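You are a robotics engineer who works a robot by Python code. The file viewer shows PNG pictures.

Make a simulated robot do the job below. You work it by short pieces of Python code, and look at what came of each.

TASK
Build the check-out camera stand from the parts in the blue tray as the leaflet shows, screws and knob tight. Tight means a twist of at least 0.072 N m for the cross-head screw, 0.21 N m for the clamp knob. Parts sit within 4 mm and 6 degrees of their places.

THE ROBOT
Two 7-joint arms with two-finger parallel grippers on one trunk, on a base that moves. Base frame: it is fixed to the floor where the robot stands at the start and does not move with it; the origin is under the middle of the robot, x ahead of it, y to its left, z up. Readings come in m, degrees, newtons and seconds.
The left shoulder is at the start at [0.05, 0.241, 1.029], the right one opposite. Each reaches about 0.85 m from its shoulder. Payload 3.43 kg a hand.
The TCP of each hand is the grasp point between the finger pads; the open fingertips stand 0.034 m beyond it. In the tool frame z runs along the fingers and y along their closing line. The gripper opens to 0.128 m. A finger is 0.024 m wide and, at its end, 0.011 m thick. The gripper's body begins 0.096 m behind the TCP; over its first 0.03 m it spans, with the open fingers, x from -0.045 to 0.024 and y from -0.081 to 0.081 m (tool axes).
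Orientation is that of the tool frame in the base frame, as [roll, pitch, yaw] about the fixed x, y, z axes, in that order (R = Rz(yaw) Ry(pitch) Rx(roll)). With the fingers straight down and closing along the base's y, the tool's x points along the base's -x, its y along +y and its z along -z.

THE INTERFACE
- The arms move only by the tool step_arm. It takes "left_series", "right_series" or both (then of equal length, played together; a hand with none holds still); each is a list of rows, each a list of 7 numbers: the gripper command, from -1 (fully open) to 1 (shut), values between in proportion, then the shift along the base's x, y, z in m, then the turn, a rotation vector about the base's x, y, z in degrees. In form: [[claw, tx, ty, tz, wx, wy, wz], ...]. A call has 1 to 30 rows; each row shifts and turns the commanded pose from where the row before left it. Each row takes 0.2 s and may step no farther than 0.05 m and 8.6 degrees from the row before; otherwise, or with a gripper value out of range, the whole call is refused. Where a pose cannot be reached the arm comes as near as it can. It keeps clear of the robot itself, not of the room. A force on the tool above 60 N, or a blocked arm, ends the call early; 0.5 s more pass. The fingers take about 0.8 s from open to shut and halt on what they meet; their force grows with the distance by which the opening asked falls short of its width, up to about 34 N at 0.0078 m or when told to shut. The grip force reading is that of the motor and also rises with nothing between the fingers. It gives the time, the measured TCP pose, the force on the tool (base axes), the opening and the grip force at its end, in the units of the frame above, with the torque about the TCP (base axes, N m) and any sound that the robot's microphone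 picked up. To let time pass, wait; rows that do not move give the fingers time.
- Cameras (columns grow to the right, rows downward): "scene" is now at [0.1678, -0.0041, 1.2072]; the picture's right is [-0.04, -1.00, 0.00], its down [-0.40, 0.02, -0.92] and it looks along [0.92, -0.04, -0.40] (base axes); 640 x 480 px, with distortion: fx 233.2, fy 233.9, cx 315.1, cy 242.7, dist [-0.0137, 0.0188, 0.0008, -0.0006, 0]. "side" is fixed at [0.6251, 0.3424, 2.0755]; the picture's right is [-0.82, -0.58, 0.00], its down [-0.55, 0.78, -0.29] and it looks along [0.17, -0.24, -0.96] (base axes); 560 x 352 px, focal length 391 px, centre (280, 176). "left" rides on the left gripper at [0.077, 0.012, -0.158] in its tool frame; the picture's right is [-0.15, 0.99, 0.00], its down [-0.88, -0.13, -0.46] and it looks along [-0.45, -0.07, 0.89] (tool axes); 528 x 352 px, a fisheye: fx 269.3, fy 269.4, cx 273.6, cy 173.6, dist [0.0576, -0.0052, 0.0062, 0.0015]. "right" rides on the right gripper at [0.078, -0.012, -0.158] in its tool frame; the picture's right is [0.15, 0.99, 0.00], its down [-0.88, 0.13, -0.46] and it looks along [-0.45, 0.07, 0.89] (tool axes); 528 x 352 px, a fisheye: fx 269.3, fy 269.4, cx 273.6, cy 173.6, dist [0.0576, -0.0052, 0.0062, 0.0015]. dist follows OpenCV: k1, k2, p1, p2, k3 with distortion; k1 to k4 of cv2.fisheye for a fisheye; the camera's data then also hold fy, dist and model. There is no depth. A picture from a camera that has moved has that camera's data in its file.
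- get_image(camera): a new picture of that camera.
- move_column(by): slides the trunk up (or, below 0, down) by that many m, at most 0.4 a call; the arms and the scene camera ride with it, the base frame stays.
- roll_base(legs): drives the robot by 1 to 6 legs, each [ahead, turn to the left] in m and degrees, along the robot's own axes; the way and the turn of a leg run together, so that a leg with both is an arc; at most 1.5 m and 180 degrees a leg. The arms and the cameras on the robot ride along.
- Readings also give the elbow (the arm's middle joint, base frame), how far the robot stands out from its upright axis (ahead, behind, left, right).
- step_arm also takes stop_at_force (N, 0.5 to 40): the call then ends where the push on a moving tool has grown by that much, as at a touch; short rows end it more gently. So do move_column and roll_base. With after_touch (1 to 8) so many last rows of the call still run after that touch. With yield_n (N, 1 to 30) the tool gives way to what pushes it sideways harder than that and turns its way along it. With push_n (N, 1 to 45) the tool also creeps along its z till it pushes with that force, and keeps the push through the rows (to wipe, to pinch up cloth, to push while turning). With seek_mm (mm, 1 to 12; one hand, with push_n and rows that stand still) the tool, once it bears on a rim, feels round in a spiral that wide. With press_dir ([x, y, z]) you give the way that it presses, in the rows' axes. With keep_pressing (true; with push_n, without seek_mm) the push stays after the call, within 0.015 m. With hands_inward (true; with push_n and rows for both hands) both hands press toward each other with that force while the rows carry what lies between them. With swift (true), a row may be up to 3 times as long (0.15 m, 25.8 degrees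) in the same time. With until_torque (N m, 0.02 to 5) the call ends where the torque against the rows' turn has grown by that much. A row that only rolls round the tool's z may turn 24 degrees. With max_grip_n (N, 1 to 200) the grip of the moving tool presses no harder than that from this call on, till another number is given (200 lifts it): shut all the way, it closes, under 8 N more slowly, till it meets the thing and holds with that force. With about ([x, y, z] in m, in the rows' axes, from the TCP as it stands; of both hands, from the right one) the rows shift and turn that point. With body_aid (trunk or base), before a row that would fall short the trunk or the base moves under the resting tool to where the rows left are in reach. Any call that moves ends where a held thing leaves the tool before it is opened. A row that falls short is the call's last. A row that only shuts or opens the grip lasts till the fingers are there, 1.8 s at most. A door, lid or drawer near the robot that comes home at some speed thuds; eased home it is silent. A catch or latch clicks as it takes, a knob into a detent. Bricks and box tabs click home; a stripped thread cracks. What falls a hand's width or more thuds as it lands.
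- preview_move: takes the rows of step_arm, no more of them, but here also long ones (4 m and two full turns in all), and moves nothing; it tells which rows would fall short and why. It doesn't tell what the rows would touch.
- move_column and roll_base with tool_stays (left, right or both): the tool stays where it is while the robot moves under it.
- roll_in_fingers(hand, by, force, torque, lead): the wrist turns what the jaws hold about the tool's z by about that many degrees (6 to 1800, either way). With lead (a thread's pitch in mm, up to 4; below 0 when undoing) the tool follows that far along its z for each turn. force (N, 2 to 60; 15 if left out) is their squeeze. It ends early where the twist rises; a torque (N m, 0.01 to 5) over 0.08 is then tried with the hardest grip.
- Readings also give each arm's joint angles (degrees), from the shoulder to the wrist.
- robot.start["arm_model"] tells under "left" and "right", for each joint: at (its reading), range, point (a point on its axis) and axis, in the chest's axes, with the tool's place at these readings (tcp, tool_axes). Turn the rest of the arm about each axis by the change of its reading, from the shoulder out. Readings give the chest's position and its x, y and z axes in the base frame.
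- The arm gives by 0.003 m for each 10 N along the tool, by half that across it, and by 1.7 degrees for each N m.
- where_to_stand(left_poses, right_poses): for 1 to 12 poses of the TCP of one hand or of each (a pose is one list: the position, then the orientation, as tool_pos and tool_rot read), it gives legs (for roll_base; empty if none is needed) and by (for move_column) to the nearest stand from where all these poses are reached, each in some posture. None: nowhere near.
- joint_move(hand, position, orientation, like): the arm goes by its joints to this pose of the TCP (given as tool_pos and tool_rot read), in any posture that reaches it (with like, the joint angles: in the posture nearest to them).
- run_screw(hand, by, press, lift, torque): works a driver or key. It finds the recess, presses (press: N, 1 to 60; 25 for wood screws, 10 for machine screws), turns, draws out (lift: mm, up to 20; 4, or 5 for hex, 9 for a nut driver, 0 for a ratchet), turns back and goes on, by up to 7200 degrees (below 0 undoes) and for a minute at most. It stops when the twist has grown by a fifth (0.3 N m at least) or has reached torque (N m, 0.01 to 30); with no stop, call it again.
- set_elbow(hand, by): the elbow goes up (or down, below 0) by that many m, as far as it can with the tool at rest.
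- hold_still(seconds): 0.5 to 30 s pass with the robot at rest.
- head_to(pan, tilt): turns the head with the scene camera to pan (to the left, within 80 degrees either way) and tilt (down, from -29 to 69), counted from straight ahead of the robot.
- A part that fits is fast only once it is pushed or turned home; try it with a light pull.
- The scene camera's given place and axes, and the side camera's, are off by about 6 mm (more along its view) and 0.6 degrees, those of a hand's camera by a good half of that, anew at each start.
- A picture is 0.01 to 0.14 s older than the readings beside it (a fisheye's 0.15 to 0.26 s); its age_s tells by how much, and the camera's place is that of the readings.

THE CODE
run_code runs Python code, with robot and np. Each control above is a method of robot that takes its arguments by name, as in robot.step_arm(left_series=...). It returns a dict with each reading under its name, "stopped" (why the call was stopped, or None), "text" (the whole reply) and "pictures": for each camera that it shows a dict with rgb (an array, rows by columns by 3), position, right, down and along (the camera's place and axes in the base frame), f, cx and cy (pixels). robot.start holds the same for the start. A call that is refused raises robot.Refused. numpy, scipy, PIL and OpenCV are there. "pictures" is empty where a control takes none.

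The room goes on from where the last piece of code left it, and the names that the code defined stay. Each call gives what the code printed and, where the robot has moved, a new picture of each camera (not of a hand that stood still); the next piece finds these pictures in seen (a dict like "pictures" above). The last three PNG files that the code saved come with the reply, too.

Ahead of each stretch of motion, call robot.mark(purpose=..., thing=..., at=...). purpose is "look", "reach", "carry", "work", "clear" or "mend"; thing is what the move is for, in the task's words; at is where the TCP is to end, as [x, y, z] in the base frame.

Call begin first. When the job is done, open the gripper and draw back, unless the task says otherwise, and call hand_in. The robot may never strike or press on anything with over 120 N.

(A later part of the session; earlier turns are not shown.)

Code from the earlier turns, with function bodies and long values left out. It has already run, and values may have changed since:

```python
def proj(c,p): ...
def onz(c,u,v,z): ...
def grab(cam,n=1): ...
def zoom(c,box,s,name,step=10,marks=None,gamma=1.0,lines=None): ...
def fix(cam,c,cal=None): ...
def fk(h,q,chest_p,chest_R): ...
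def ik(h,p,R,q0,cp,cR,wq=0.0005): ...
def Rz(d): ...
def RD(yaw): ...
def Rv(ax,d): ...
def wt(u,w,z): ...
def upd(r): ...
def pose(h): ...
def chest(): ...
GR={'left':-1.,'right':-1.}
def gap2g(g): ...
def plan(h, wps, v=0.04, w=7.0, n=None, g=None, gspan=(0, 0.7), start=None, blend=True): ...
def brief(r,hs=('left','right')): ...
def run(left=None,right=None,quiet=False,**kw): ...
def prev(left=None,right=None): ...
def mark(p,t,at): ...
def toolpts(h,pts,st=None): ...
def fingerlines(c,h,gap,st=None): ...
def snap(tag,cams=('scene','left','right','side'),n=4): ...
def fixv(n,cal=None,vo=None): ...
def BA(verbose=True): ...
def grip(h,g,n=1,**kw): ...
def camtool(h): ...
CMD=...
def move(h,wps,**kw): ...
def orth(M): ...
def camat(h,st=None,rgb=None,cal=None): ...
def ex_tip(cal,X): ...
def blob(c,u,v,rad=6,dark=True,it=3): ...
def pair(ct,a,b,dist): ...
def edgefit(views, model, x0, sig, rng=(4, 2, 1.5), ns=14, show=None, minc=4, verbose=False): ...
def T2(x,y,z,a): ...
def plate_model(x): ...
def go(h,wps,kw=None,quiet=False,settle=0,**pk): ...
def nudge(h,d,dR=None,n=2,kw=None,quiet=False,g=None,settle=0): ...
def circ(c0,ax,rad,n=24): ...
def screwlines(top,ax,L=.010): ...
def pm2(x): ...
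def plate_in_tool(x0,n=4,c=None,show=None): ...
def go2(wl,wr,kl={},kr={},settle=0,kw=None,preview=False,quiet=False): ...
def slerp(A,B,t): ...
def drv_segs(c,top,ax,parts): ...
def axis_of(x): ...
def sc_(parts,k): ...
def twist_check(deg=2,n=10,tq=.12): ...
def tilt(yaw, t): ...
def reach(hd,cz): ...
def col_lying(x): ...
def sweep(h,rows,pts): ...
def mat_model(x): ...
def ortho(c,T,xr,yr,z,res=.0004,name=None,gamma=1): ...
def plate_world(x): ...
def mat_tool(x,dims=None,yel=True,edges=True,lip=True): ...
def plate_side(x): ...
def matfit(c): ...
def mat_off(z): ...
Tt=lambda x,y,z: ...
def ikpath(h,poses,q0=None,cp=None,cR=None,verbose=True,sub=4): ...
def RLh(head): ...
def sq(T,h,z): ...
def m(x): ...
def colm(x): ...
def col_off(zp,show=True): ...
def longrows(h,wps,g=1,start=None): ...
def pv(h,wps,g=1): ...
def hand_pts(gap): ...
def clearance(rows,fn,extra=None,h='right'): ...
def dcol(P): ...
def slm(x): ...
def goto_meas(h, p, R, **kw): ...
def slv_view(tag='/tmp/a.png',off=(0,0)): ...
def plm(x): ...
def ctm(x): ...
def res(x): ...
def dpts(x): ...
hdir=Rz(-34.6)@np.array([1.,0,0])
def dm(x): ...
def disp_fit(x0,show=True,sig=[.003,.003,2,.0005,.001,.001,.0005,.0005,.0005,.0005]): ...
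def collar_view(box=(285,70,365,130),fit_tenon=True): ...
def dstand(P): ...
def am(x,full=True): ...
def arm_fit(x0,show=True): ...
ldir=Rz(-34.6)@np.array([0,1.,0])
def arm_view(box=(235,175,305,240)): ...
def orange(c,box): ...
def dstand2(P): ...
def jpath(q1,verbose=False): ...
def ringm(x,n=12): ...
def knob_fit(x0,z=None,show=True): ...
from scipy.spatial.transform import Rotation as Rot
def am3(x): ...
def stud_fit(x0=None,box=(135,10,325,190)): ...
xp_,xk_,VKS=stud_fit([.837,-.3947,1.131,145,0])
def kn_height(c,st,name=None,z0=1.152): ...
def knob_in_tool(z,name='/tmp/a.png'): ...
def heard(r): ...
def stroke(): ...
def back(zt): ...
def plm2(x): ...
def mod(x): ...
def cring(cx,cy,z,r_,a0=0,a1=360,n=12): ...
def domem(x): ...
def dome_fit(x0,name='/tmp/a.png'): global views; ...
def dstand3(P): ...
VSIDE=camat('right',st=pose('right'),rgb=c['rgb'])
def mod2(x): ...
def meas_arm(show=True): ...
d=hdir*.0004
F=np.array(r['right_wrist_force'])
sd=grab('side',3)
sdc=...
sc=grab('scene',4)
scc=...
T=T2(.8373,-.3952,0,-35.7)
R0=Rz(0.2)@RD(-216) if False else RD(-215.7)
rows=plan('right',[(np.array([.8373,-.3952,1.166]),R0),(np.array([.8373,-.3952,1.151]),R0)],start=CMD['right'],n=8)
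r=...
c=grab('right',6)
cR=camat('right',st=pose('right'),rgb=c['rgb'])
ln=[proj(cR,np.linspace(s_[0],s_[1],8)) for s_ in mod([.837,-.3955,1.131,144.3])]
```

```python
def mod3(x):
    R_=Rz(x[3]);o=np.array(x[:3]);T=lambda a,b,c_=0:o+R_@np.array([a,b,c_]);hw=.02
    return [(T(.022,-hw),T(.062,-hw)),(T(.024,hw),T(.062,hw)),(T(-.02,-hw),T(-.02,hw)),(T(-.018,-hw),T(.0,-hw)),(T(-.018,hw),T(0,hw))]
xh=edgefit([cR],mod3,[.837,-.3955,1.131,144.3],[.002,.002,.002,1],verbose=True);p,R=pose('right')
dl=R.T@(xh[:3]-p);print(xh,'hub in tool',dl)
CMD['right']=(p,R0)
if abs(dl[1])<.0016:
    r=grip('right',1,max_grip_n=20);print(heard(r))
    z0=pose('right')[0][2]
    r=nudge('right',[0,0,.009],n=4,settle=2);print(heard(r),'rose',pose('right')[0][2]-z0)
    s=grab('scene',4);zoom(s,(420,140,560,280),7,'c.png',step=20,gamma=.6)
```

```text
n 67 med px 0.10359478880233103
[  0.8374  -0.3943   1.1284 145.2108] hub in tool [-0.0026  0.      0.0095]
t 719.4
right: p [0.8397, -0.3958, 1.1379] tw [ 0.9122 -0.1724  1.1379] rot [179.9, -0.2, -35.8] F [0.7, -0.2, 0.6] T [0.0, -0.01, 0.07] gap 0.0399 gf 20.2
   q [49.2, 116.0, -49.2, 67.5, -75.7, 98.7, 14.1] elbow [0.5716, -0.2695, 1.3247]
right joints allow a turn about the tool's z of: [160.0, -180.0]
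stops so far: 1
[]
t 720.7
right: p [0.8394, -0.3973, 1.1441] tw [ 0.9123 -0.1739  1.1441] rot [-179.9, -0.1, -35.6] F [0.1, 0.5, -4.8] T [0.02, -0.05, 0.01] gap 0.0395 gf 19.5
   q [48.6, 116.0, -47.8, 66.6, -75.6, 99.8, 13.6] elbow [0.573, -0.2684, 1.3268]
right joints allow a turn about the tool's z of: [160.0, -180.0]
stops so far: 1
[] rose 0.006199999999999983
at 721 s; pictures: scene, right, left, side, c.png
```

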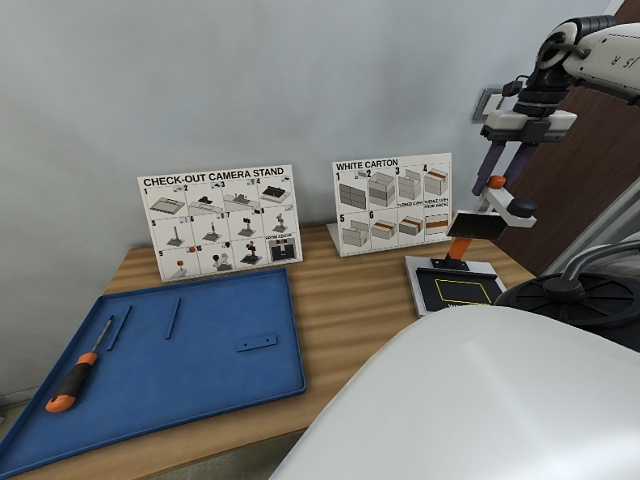

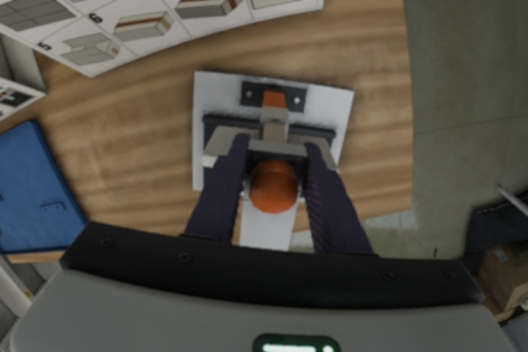

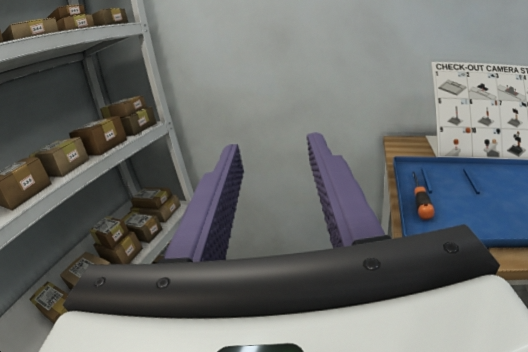

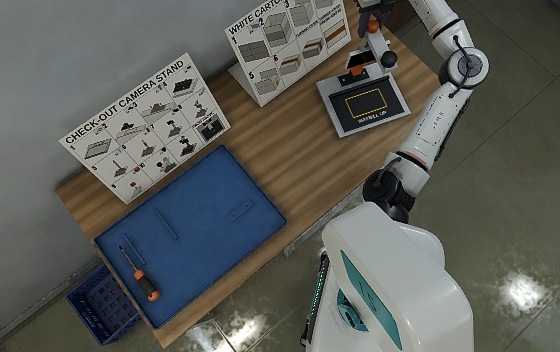

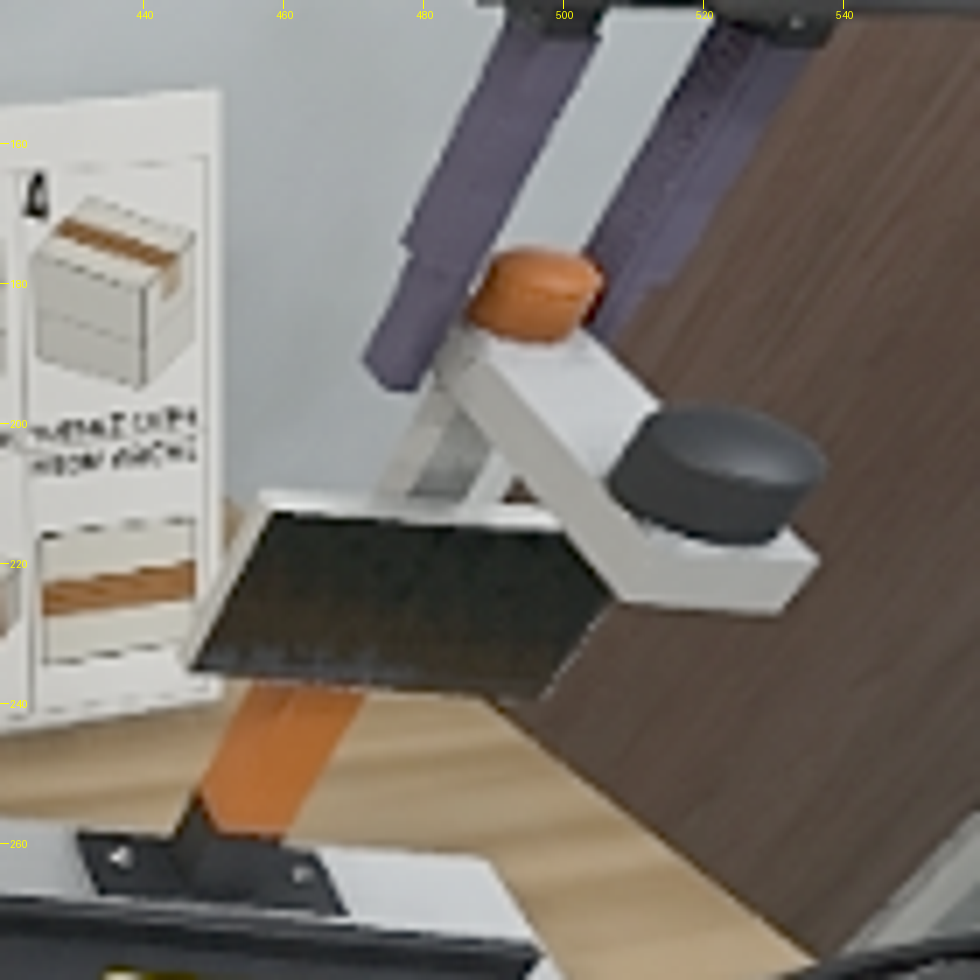

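```python
r=nudge('right',np.array([0,0,-.0115])+ldir*.0005,n=7,settle=2);print(heard(r),'z vs seat',pose('right')[0][2]-z0)
F=np.array(r['right_wrist_force']);print('F back,left,up',F@hdir,F@ldir,F[2])
```

```text
t 722.8
right: p [0.8431, -0.3973, 1.1379] tw [ 0.9158 -0.173   1.1379] rot [179.9, -0.5, -35.4] F [8.4, -6.2, 6.1] T [-0.12, 0.05, 0.23] gap 0.0394 gf 18.8
   q [48.9, 115.8, -49.0, 67.1, -75.8, 98.3, 13.5] elbow [0.5728, -0.2681, 1.3215]
right joints allow a turn about the tool's z of: [160.0, -180.0]
heard: snap
stops so far: 1
['heard: snap'] z vs seat 0.0
F back,left,up 10.434976715018541 -0.3335580264674877 6.1
at 723 s; pictures: scene, right, side
```

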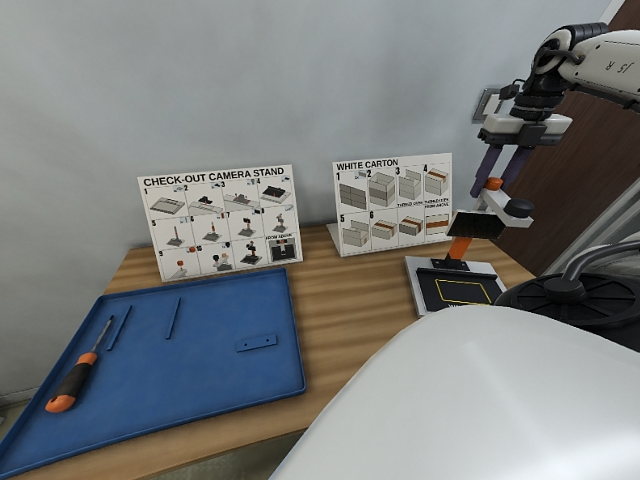

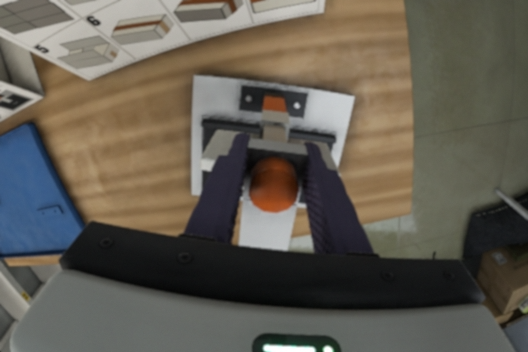

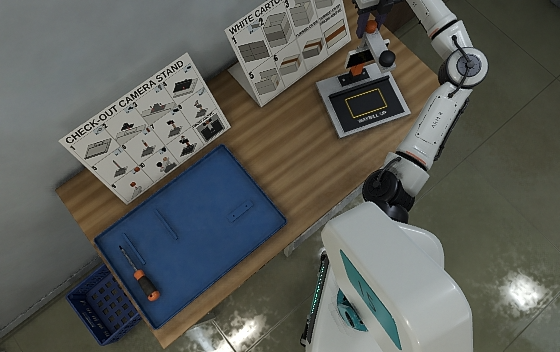

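```python
mark('clear','camera stand',pose('right')[0])
g=gap2g(.066);d=hdir*.0003
r=run(right=[[g,float(d[0]),float(d[1]),-.0003,0,0,0]]*5+[[g,0,0,0,0,0,0]]*2);print(heard(r))
CMD['right']=(CMD['right'][0]+5*np.array([d[0],d[1],-.0003]),CMD['right'][1])
c=grab('right',6);cR=camat('right',st=pose('right'),rgb=c['rgb'])
xh=edgefit([cR],mod3,xh,[.003,.003,.002,1],verbose=True,show={0:((180,60,400,300),4,'b.png',.9)});print(xh)
def plm3(x):
    T=T2(x[0],x[1],.868,x[2]);return [(T(.028,.13,0),T(.028,-.13,0)),(T(.028,.13,0),T(-.12,.13,0)),(T(.028,-.13,0),T(-.08,-.13,0))]
xp=edgefit([cR],plm3,[0.8382,-0.3948,-34.6],[.003,.003,1],verbose=True);print(xp,xh[3]-180-xp[2])
```

```text
t 725.6
right: p [0.8404, -0.3979, 1.1354] tw [ 0.9134 -0.1742  1.1354] rot [179.9, 0.0, -35.8] F [0.3, -0.7, 0.3] T [-0.02, 0.01, -0.01] gap 0.0662 gf 0.2
   q [48.8, 115.7, -49.4, 67.0, -75.6, 98.4, 13.9] elbow [0.5728, -0.2681, 1.3215]
right joints allow a turn about the tool's z of: [160.0, -180.0]
stops so far: 1
[]
n 70 med px 0.11678948259161381
[  0.8363  -0.3941   1.1308 145.0523]
n 42 med px 0.19936923038161186
[  0.8378  -0.3937 -34.7267] -0.2210300893340431
at 726 s; pictures: scene, right, left, side, b.png
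```

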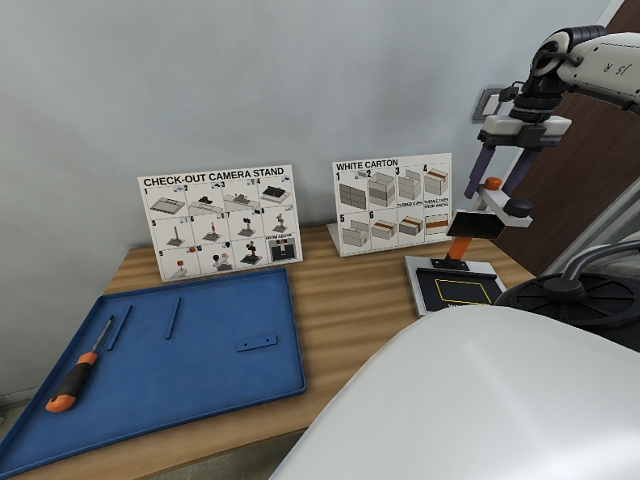

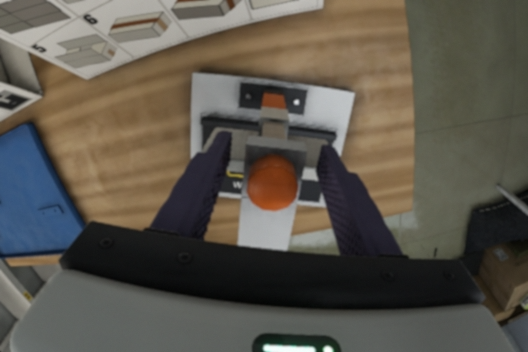

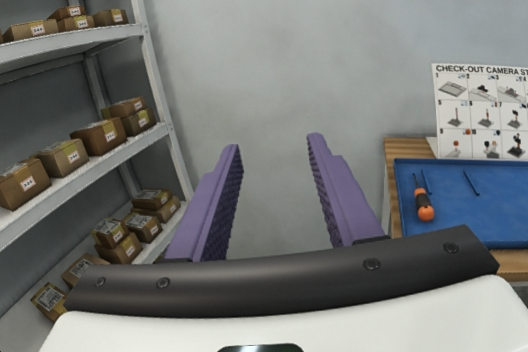

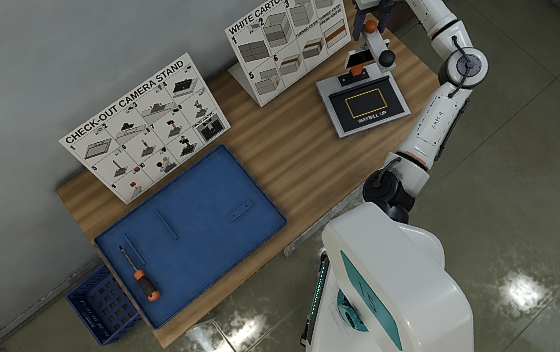

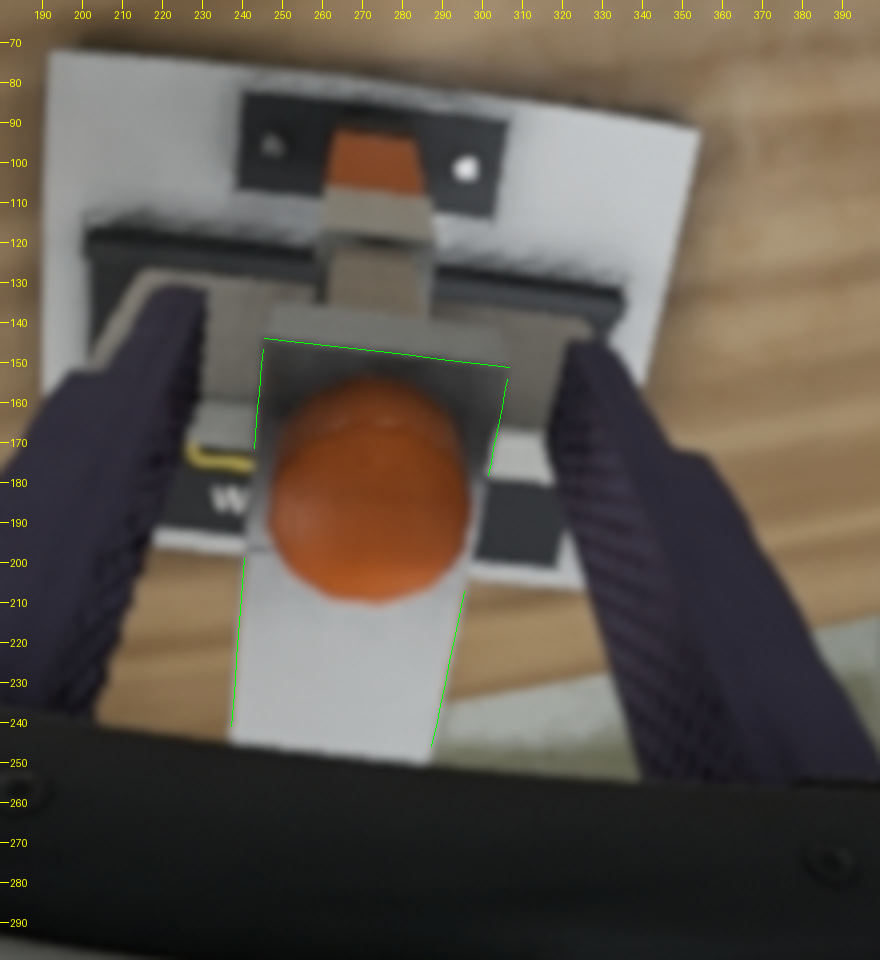

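```python
s=grab('scene',8);zoom(s,(440,140,580,280),7,'c.png',step=20,gamma=.6)
scc=fix('scene',s)
for yw in(143.8,145.1):
    R_=Rz(yw);print(yw,proj(scc,np.array([np.array([.8375,-.3945,1.131])+R_@np.array(a) for a in[(.134,.02,0),(.134,-.02,-.018),(.109,0,.015),(0,0,.018)]])).round(1))
print(type(VSIDE),type(VKS),len(VSIDE),len(VKS))
for v in list(VSIDE)+list(VKS):
    try: print(v['rgb'].shape,np.round(v['position'],3))
    except Exception as e: print(type(v))
```

```text
143.8 [[529.8 218.8]
 [502.2 224.5]
 [516.1 204.7]
 [493.1 179.8]]
145.1 [[531.4 218.8]
 [504.  224.8]
 [517.5 204.8]
 [493.1 179.8]]
<class 'dict'> <class 'dict'> 12 12
<class 'str'>
<class 'str'>
<class 'str'>
<class 'str'>
<class 'str'>
<class 'str'>
<class 'str'>
<class 'str'>
<class 'str'>
<class 'str'>
<class 'str'>
<class 'str'>
<class 'str'>
<class 'str'>
<class 'str'>
<class 'str'>
<class 'str'>
<class 'str'>
<class 'str'>
<class 'str'>
<class 'str'>
<class 'str'>
<class 'str'>
<class 'str'>
at 726 s; pictures: c.png
```

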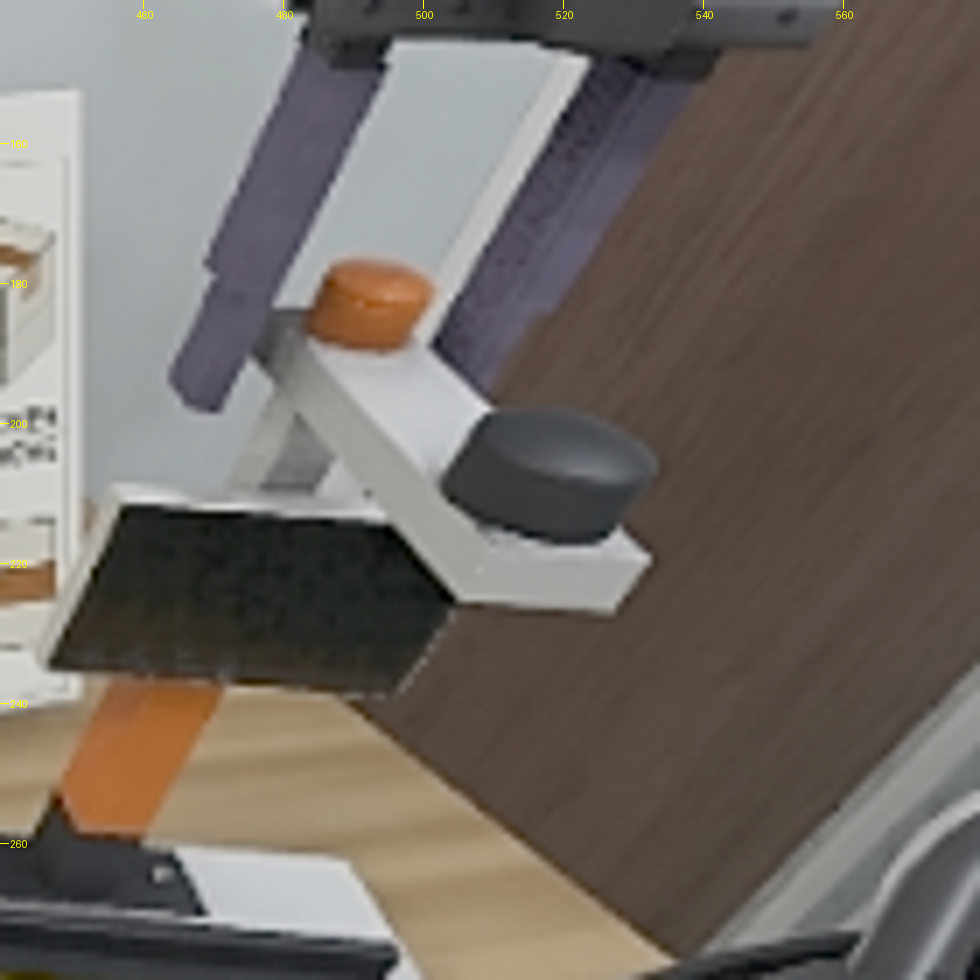

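```python
p,R=pose('right');dl=np.array([.8368,-.3943,0])-np.array([p[0],p[1],0])
mark('reach','clamp knob (check that it is still tight)',[.8368,-.3943,1.169])
r=nudge('right',dl+np.array([0,0,1.171-p[2]]),n=4,settle=3,g=gap2g(.05));print(heard(r))
c=grab('right',6);cR=camat('right',st=pose('right'),rgb=c['rgb'])
def mod4(x):
    R_=Rz(x[3]);o=np.array(x[:3]);T=lambda a,b,c_=0:o+R_@np.array([a,b,c_]);hw=.02
    return [(T(.03,-hw),T(.09,-hw)),(T(.03,hw),T(.09,hw)),(T(-.02,-hw),T(-.02,hw))]
xh2=edgefit([cR],mod4,xh,[.003,.003,.002,1],verbose=True,show={0:((180,60,400,300),4,'b.png',.9)});p,R=pose('right');print(xh2,R.T@(xh2[:3]-p))
```

```text
t 727.1
right: p [0.8369, -0.3954, 1.1727] tw [ 0.9094 -0.1727  1.1727] rot [179.8, -0.1, -35.8] F [0.1, -0.1, 0.1] T [-0.01, 0.01, -0.01] gap 0.0502 gf 0.0
   q [42.7, 117.7, -42.0, 64.7, -73.5, 102.0, 13.0] elbow [0.5735, -0.265, 1.3422]
right joints allow a turn about the tool's z of: [220.0, -180.0]
stops so far: 1
[]
n 42 med px 0.10308138462066775
[  0.8368  -0.395    1.1326 144.9213] [-0.0004 -0.0004  0.0401]
at 727 s; pictures: scene, right, side, b.png
```

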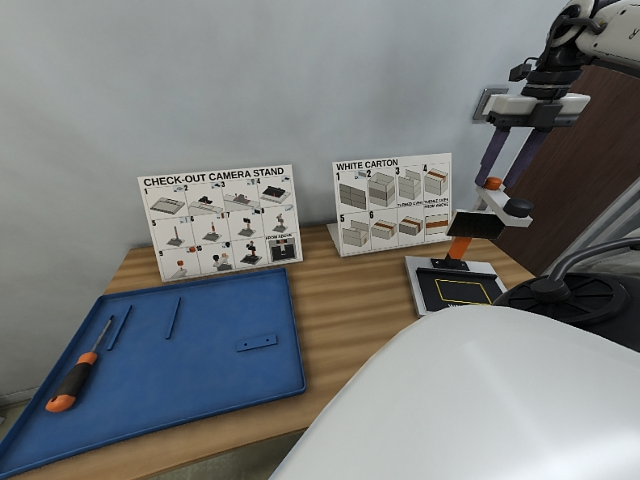

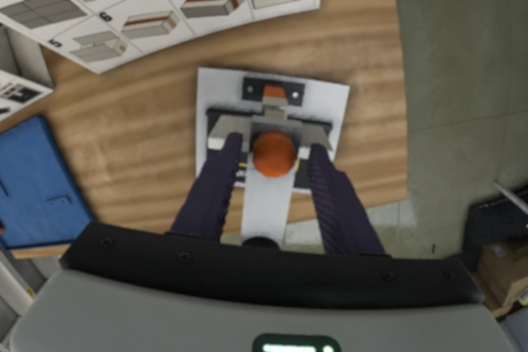

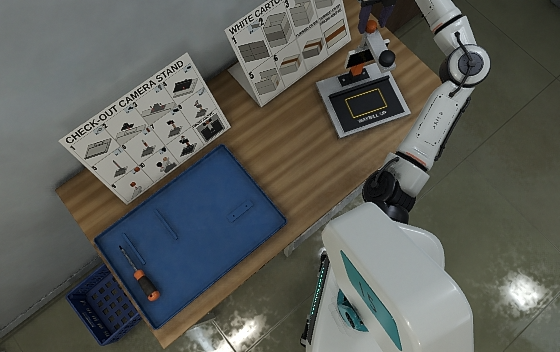

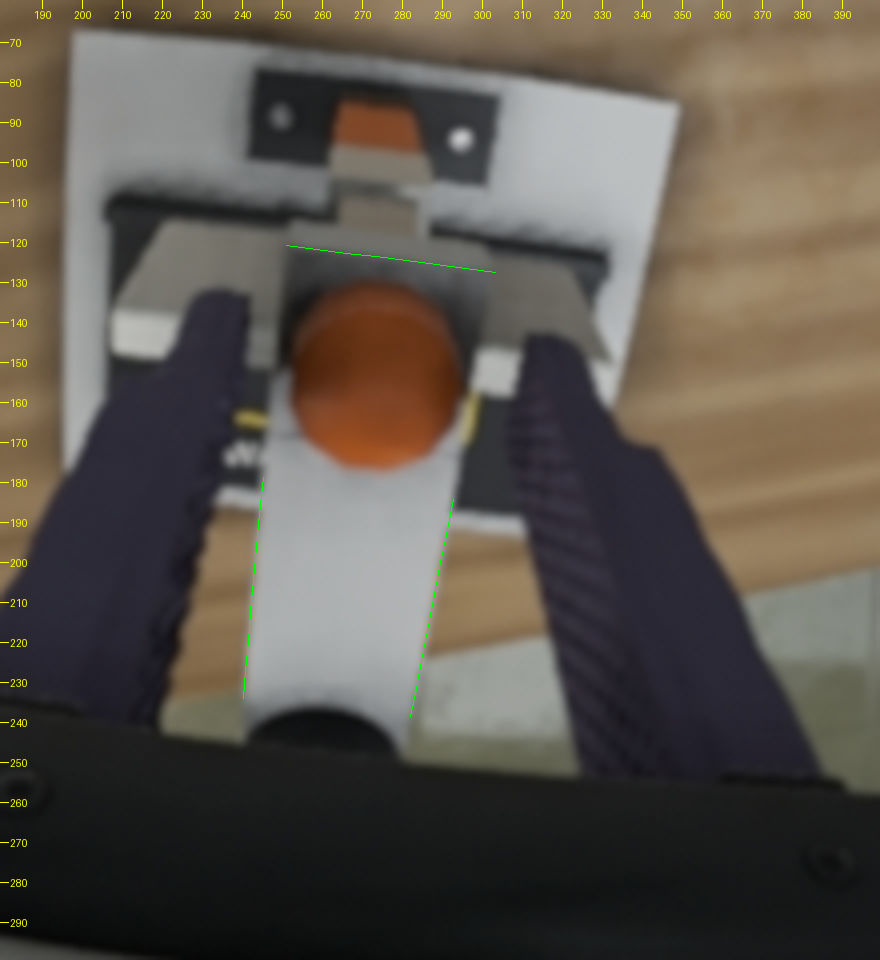

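```python
mark('work','clamp knob',[.8368,-.3950,1.168])
g0=GR['right']
rows=[[g0,0,0,-.002,0,0,0],[.6,0,0,-.002,0,0,0]]+[[1,0,0,-.0005,0,0,0]]*5+[[1,0,0,0,0,0,0]]*3
r=run(right=rows,max_grip_n=200);print(heard(r));print([l for l in r['text'].split('\n') if 'mean' in l])
CMD['right']=(CMD['right'][0]+[0,0,-.0065],CMD['right'][1])
```

```text
t 729.5
right: p [0.836, -0.3936, 1.1676] tw [ 0.908  -0.1712  1.1676] rot [179.9, -0.1, -35.8] F [0.6, 1.0, 8.0] T [0.09, 0.1, 0.0] gap 0.0302 gf 33.5
   q [43.3, 117.7, -43.0, 65.2, -73.4, 101.3, 13.1] elbow [0.5756, -0.2656, 1.337]
right joints allow a turn about the tool's z of: [220.0, -180.0]
stops so far: 1
[]
['left_mean force: [-0.25, -0.27, -0.27]', 'right_mean force: [0.77, 0.28, 7.99]']
at 730 s; pictures: scene, right, left, side
```

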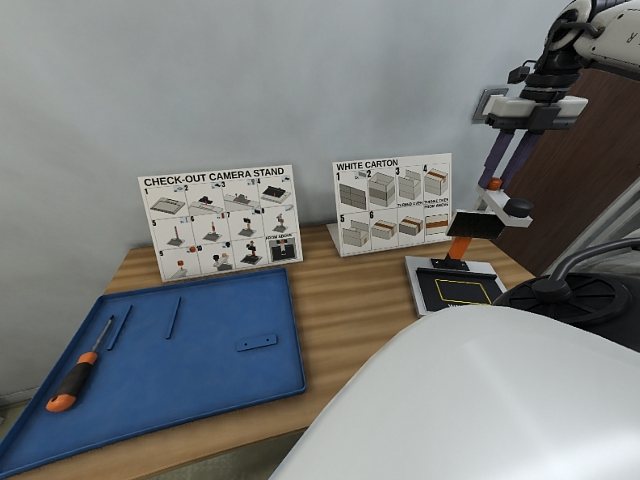

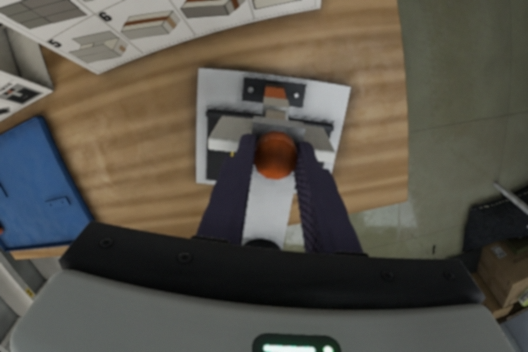

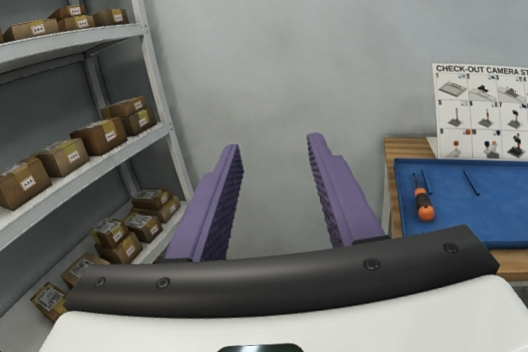

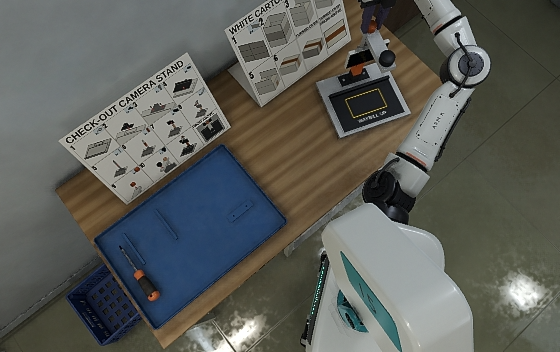

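```python
tot=0
for k in range(6):
    a=1.0 if k==0 else .6
    r=run(right=[[1,0,0,0,0,0,-a/2]]*2+[[1,0,0,0,0,0,0]],quiet=True);tot+=a
    T_=r['right_wrist_torque'];print(tot,r['right_tool_rot'],r['right_wrist_force'],T_,r['right_finger_gap'],heard(r))
    if T_[2]>=.25 or heard(r) or r['right_wrist_force'][2]<2: break
CMD['right']=(CMD['right'][0],Rz(-tot)@CMD['right'][1])
```

```text
1.0 [179.8, -0.2, -36.2] [2.4, -0.5, 9.6] [0.02, 0.14, 0.32] 0.0302 []
at 730 s; pictures: scene, left, side
```

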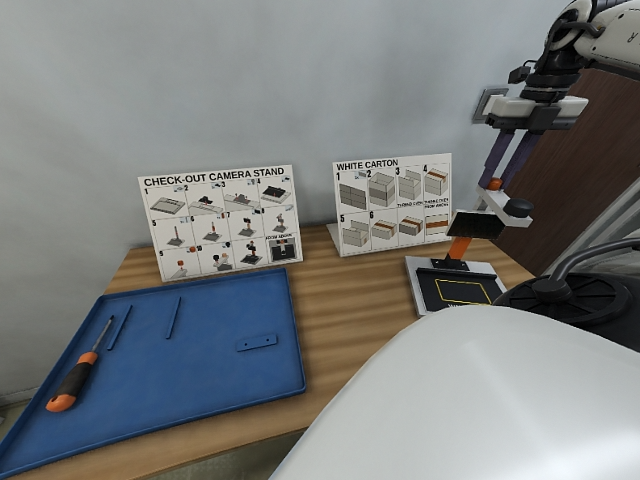

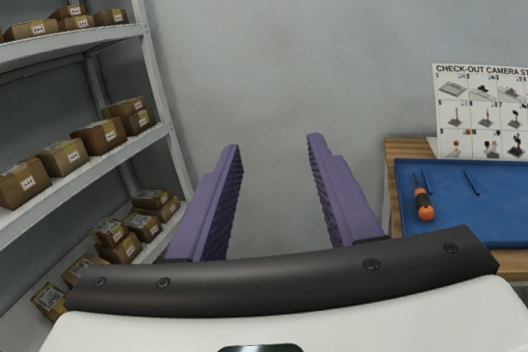

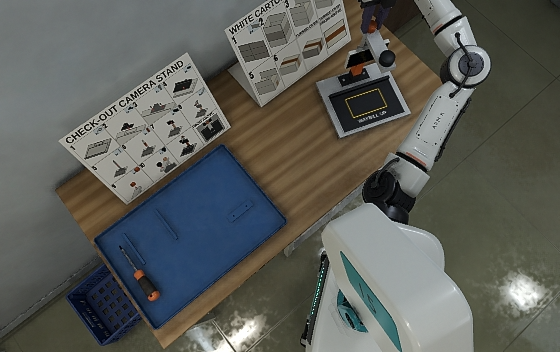

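```python
r=run(right=[[1,0,0,0,0,0,0]]*3,quiet=True);print(r['right_tool_rot'],r['right_wrist_force'],r['right_wrist_torque'],heard(r))
if r['right_wrist_torque'][2]>=.24 and not heard(r):
    mark('clear','clamp knob',pose('right')[0])
    g=gap2g(.06)
    r=run(right=[[g,0,0,-.0001,0,0,0]]*5+[[g,0,0,0,0,0,0]]*1);print(heard(r))
    CMD['right']=(CMD['right'][0]+[0,0,-.0005],CMD['right'][1])
    c=grab('right',6);cR=camat('right',st=pose('right'),rgb=c['rgb'])
    xh3=edgefit([cR],mod4,xh2,[.003,.003,.002,1],verbose=True,show={0:((180,60,400,300),4,'b.png',.9)})
    xp=edgefit([cR],plm3,[0.8382,-0.3948,-34.6],[.003,.003,1],verbose=True);print(xh3,xp,xh3[3]-180-xp[2])
```

```text
[179.9, -0.3, -36.3] [3.0, 0.1, 8.5] [-0.04, 0.12, 0.27] []
t 733.5
right: p [0.8367, -0.3946, 1.1613] tw [ 0.909  -0.172   1.1613] rot [179.9, -0.2, -36.8] F [-0.3, -0.5, 0.3] T [0.02, -0.02, -0.01] gap 0.0604 gf 0.0
   q [44.0, 118.0, -44.4, 66.1, -73.2, 100.4, 14.3] elbow [0.572, -0.2665, 1.3387]
right joints allow a turn about the tool's z of: [220.0, -180.0]
stops so far: 1
[]
n 42 med px 0.1161764999602547
n 42 med px 0.07532201293528891
[  0.8371  -0.3945   1.1303 144.8253] [  0.8386  -0.3937 -34.7218] -0.45287329055305037
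at 734 s; pictures: scene, right, left, side, b.png
```

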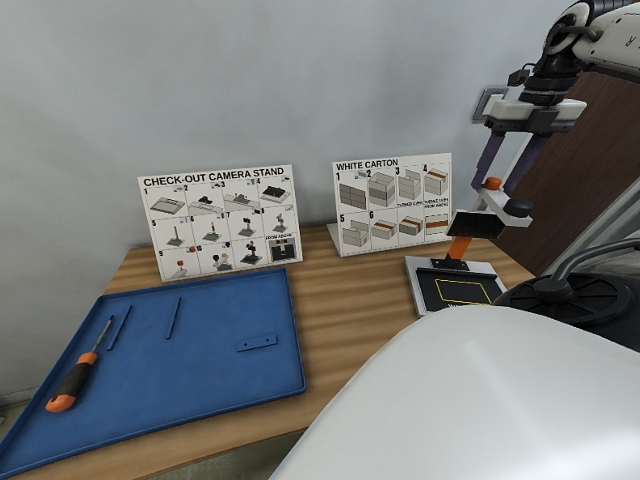

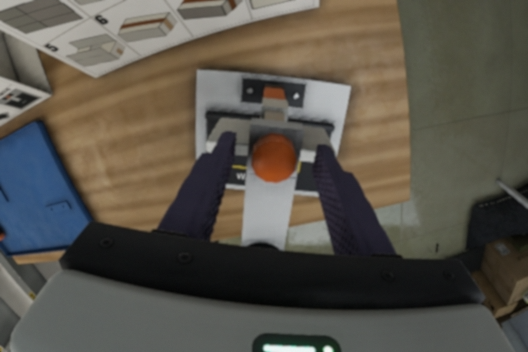

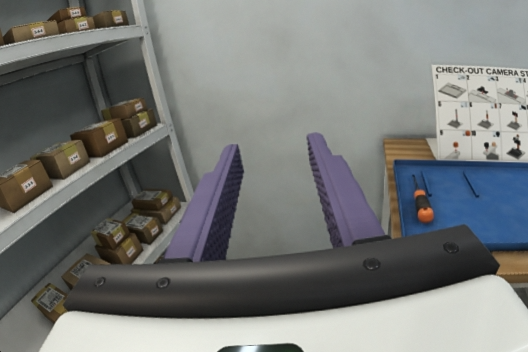

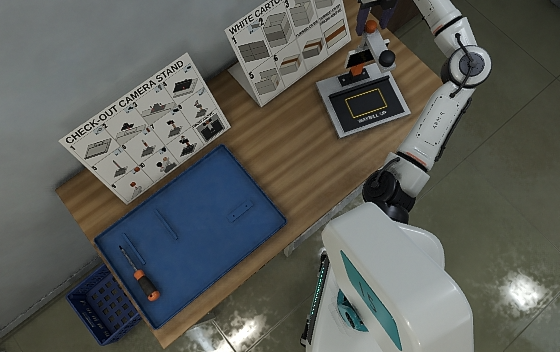

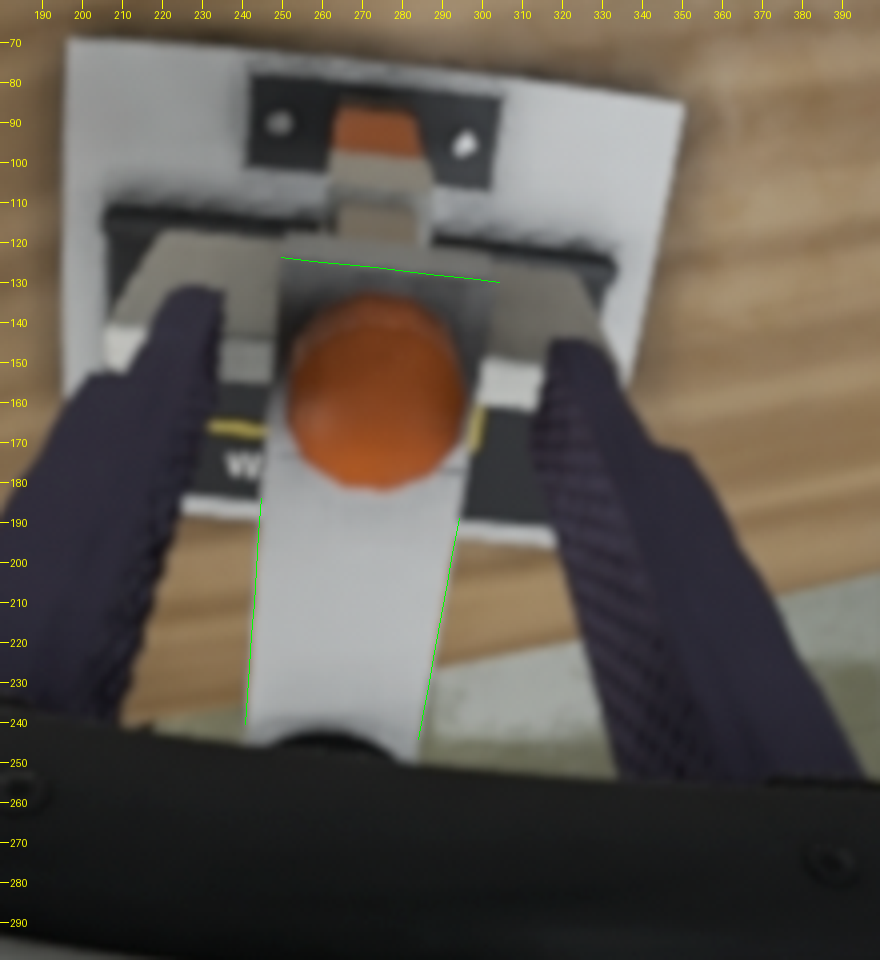

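```python
DP=np.array([.8371,-.3945,0])+Rz(144.83)@np.array([.109,0,0]);DP[2]=1.171
mark('reach','camera dome (light pull test)',DP)
p,R=pose('right');CMD['right']=(p,CMD['right'][1])
r=go('right',[(DP,CMD['right'][1])],n=6,settle=3);print(heard(r))
c=grab('right',6);cR=camat('right',st=pose('right'),rgb=c['rgb'])
zoom(cR,(220,100,340,220),8,'b.png',step=10,gamma=.7)
```

```text
t 735.4
right: p [0.748, -0.3313, 1.1727] tw [ 0.8072 -0.133   1.1727] rot [-179.9, -0.1, -36.8] F [-0.6, -0.2, -0.4] T [0.01, -0.01, 0.0] gap 0.0604 gf 0.1
   q [57.9, 136.6, -55.5, 94.1, -66.1, 98.6, 22.8] elbow [0.4642, -0.2441, 1.3542]
right joints allow a turn about the tool's z of: [160.0, -200.0]
stops so far: 1
[]
at 735 s; pictures: scene, right, side, b.png
```

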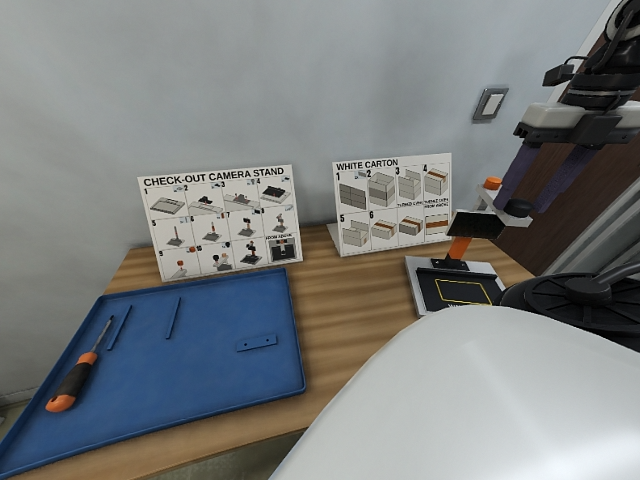

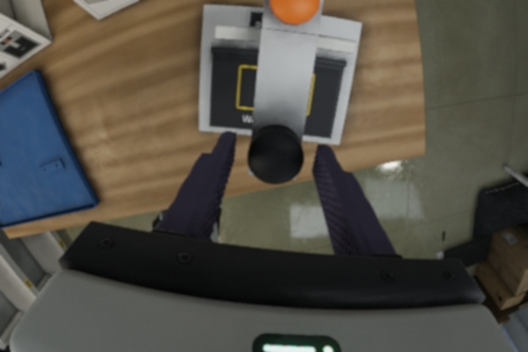

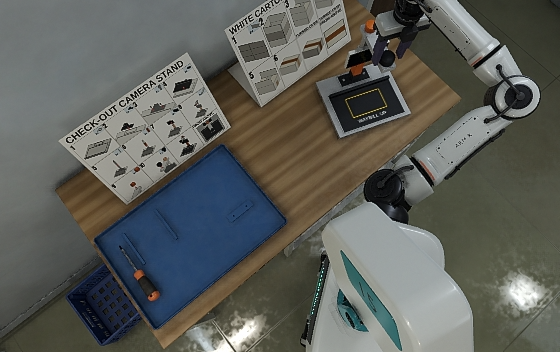

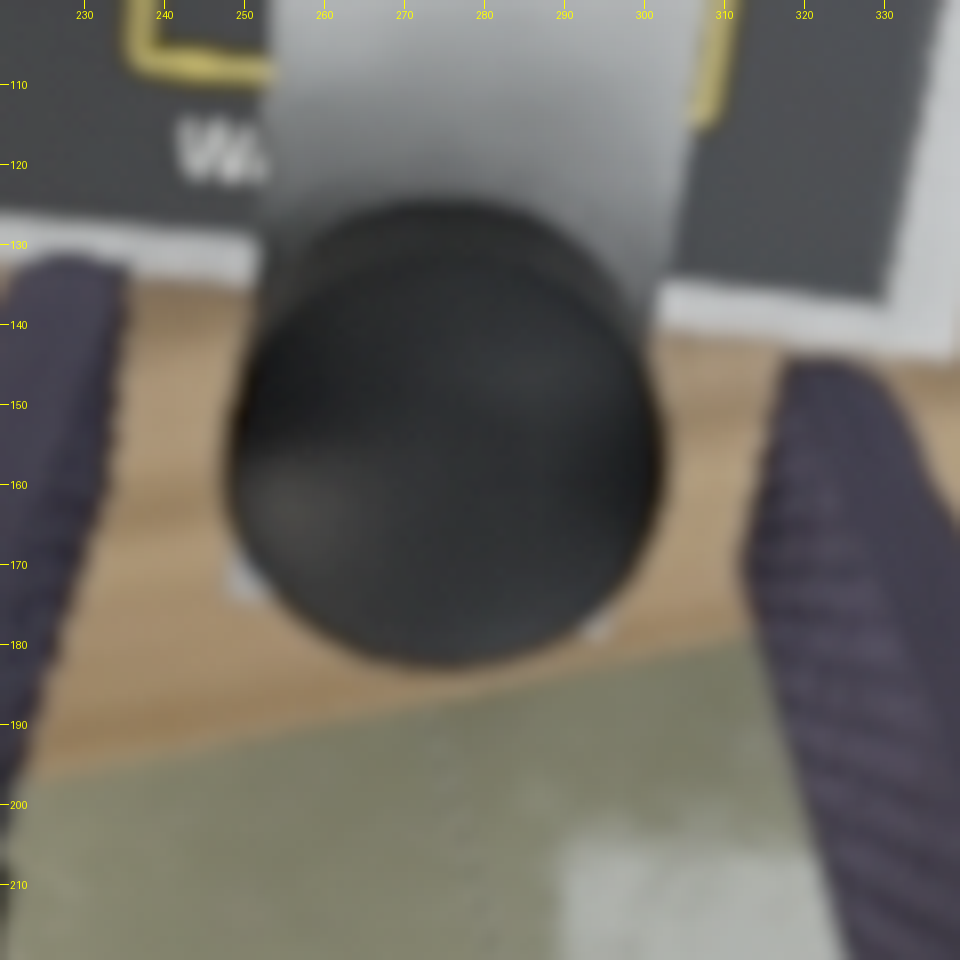

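```python
def mf(r):
    l=[l for l in r['text'].split('\n') if l.startswith('right_mean')]
    return np.array(eval(l[0].split(':')[1])) if l else np.array(r['right_wrist_force'])
Fb=mf(r);print('base',Fb)
mark('work','camera dome (light pull test)',pose('right')[0]+[0,0,.001])
r=run(right=[[1,0,0,0,0,0,0]]*4,max_grip_n=4);print(heard(r),mf(r)-Fb)
```

```text
base [0.   0.28 0.26]
t 738.2
right: p [0.7479, -0.3316, 1.1727] tw [ 0.8072 -0.1333  1.1727] rot [-179.7, -0.2, -36.8] F [-0.6, -0.5, 0.0] T [-0.03, 0.01, -0.01] gap 0.0408 gf 4.9
   q [57.9, 136.6, -55.4, 94.1, -66.1, 98.6, 22.7] elbow [0.4642, -0.2441, 1.3542]
right joints allow a turn about the tool's z of: [160.0, -200.0]
stops so far: 1
[] [-0.11 -0.43 -0.21]
at 738 s; pictures: scene, right, side
```

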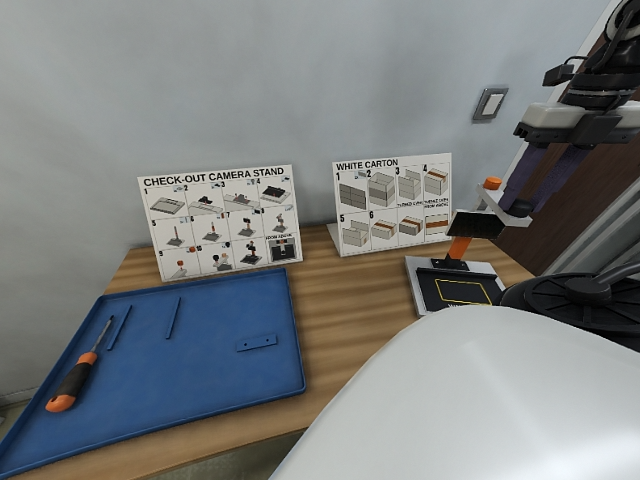

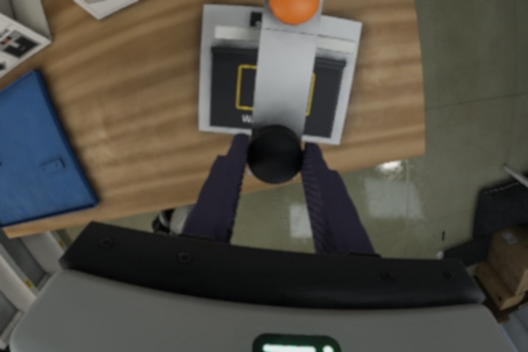

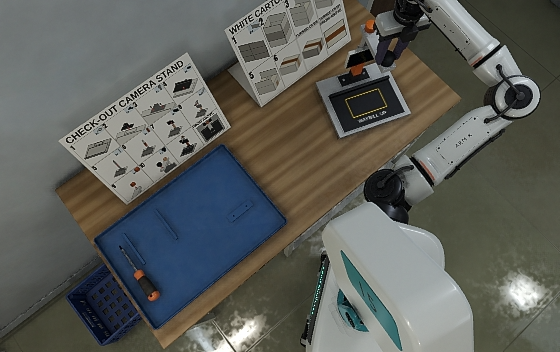

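```python
Fb=np.array([-.05,.05,.15]);zs=pose('right')[0][2];up=0
for k in range(10):
    r=run(right=[[1,0,0,.0003,0,0,0]]+[[1,0,0,0,0,0,0]]*3,quiet=True);up+=.0003
    F=mf(r)-Fb;print(round(up,4),round(pose('right')[0][2]-zs,4),F.round(2),r['right_wrist_force'],r['right_wrist_torque'],heard(r))
    if F[2]<-1.3 or heard(r): break
CMD['right']=(CMD['right'][0]+[0,0,up],CMD['right'][1])
s=grab('scene',6);zoom(s,(480,170,560,240),12,'c.png',step=20,gamma=.6)
```

```text
0.0003 0.0 [-0.52 -0.73  0.  ] [-0.2, -0.7, -0.6] [-0.03, 0.01, 0.04] []
0.0006 0.0 [-0.28 -0.54 -0.13] [-0.3, 0.0, 0.4] [0.01, -0.03, -0.01] []
0.0009 0.0001 [-0.61 -2.09 -0.22] [0.0, -1.1, 0.2] [-0.05, 0.03, 0.03] []
0.0012 0.0 [ 0.79 -1.31 -0.2 ] [0.8, -1.7, -0.4] [-0.05, -0.03, 0.02] []
0.0015 0.0002 [ 0.21 -1.38 -2.75] [-0.3, -1.8, -2.5] [-0.01, -0.04, 0.0] []
at 743 s; pictures: scene, left, side, c.png
```

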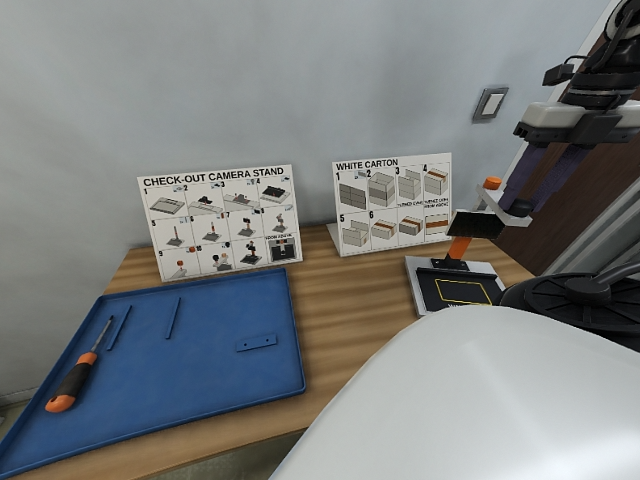

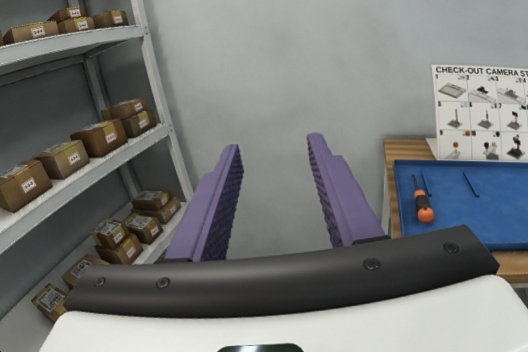

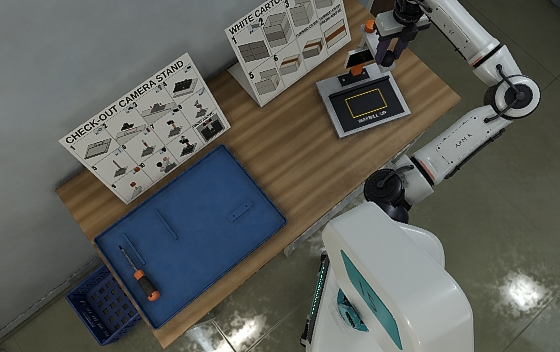

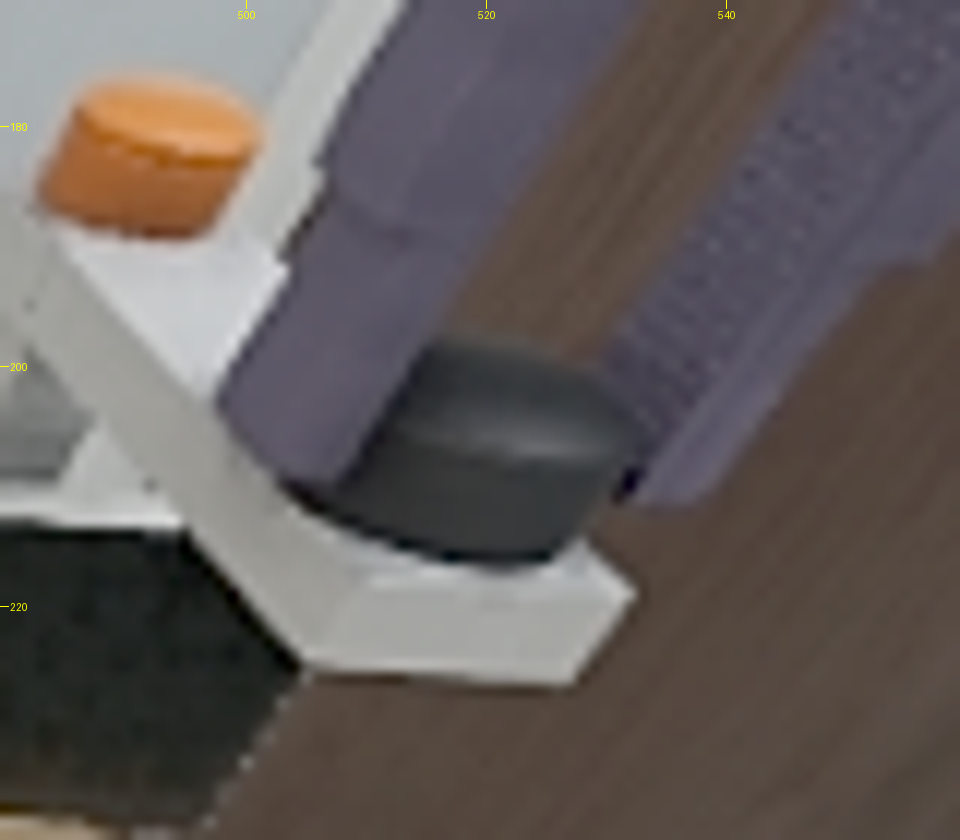

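```python
r=run(right=[[1,0,0,0,0,0,-.5]]*4+[[1,0,0,0,0,0,0]]*3);CMD['right']=(CMD['right'][0],Rz(-2)@CMD['right'][1])
F=mf(r)-Fb;print(round(pose('right')[0][2]-zs,4),F.round(2),r['right_wrist_torque'],heard(r))
```

```text
t 744.6
right: p [0.7487, -0.333, 1.1722] tw [ 0.8083 -0.1344  1.1722] rot [-179.9, 0.0, -38.5] F [0.1, 0.1, 0.1] T [0.0, -0.05, 0.07] gap 0.0406 gf 4.4
   q [57.4, 136.6, -55.3, 93.8, -65.8, 98.5, 24.4] elbow [0.4644, -0.243, 1.3574]
right joints allow a turn about the tool's z of: [150.0, -200.0]
stops so far: 1
-0.0005 [-0.72 -0.72 -0.47] [0.0, -0.05, 0.07] []
at 745 s; pictures: scene, left, side
```

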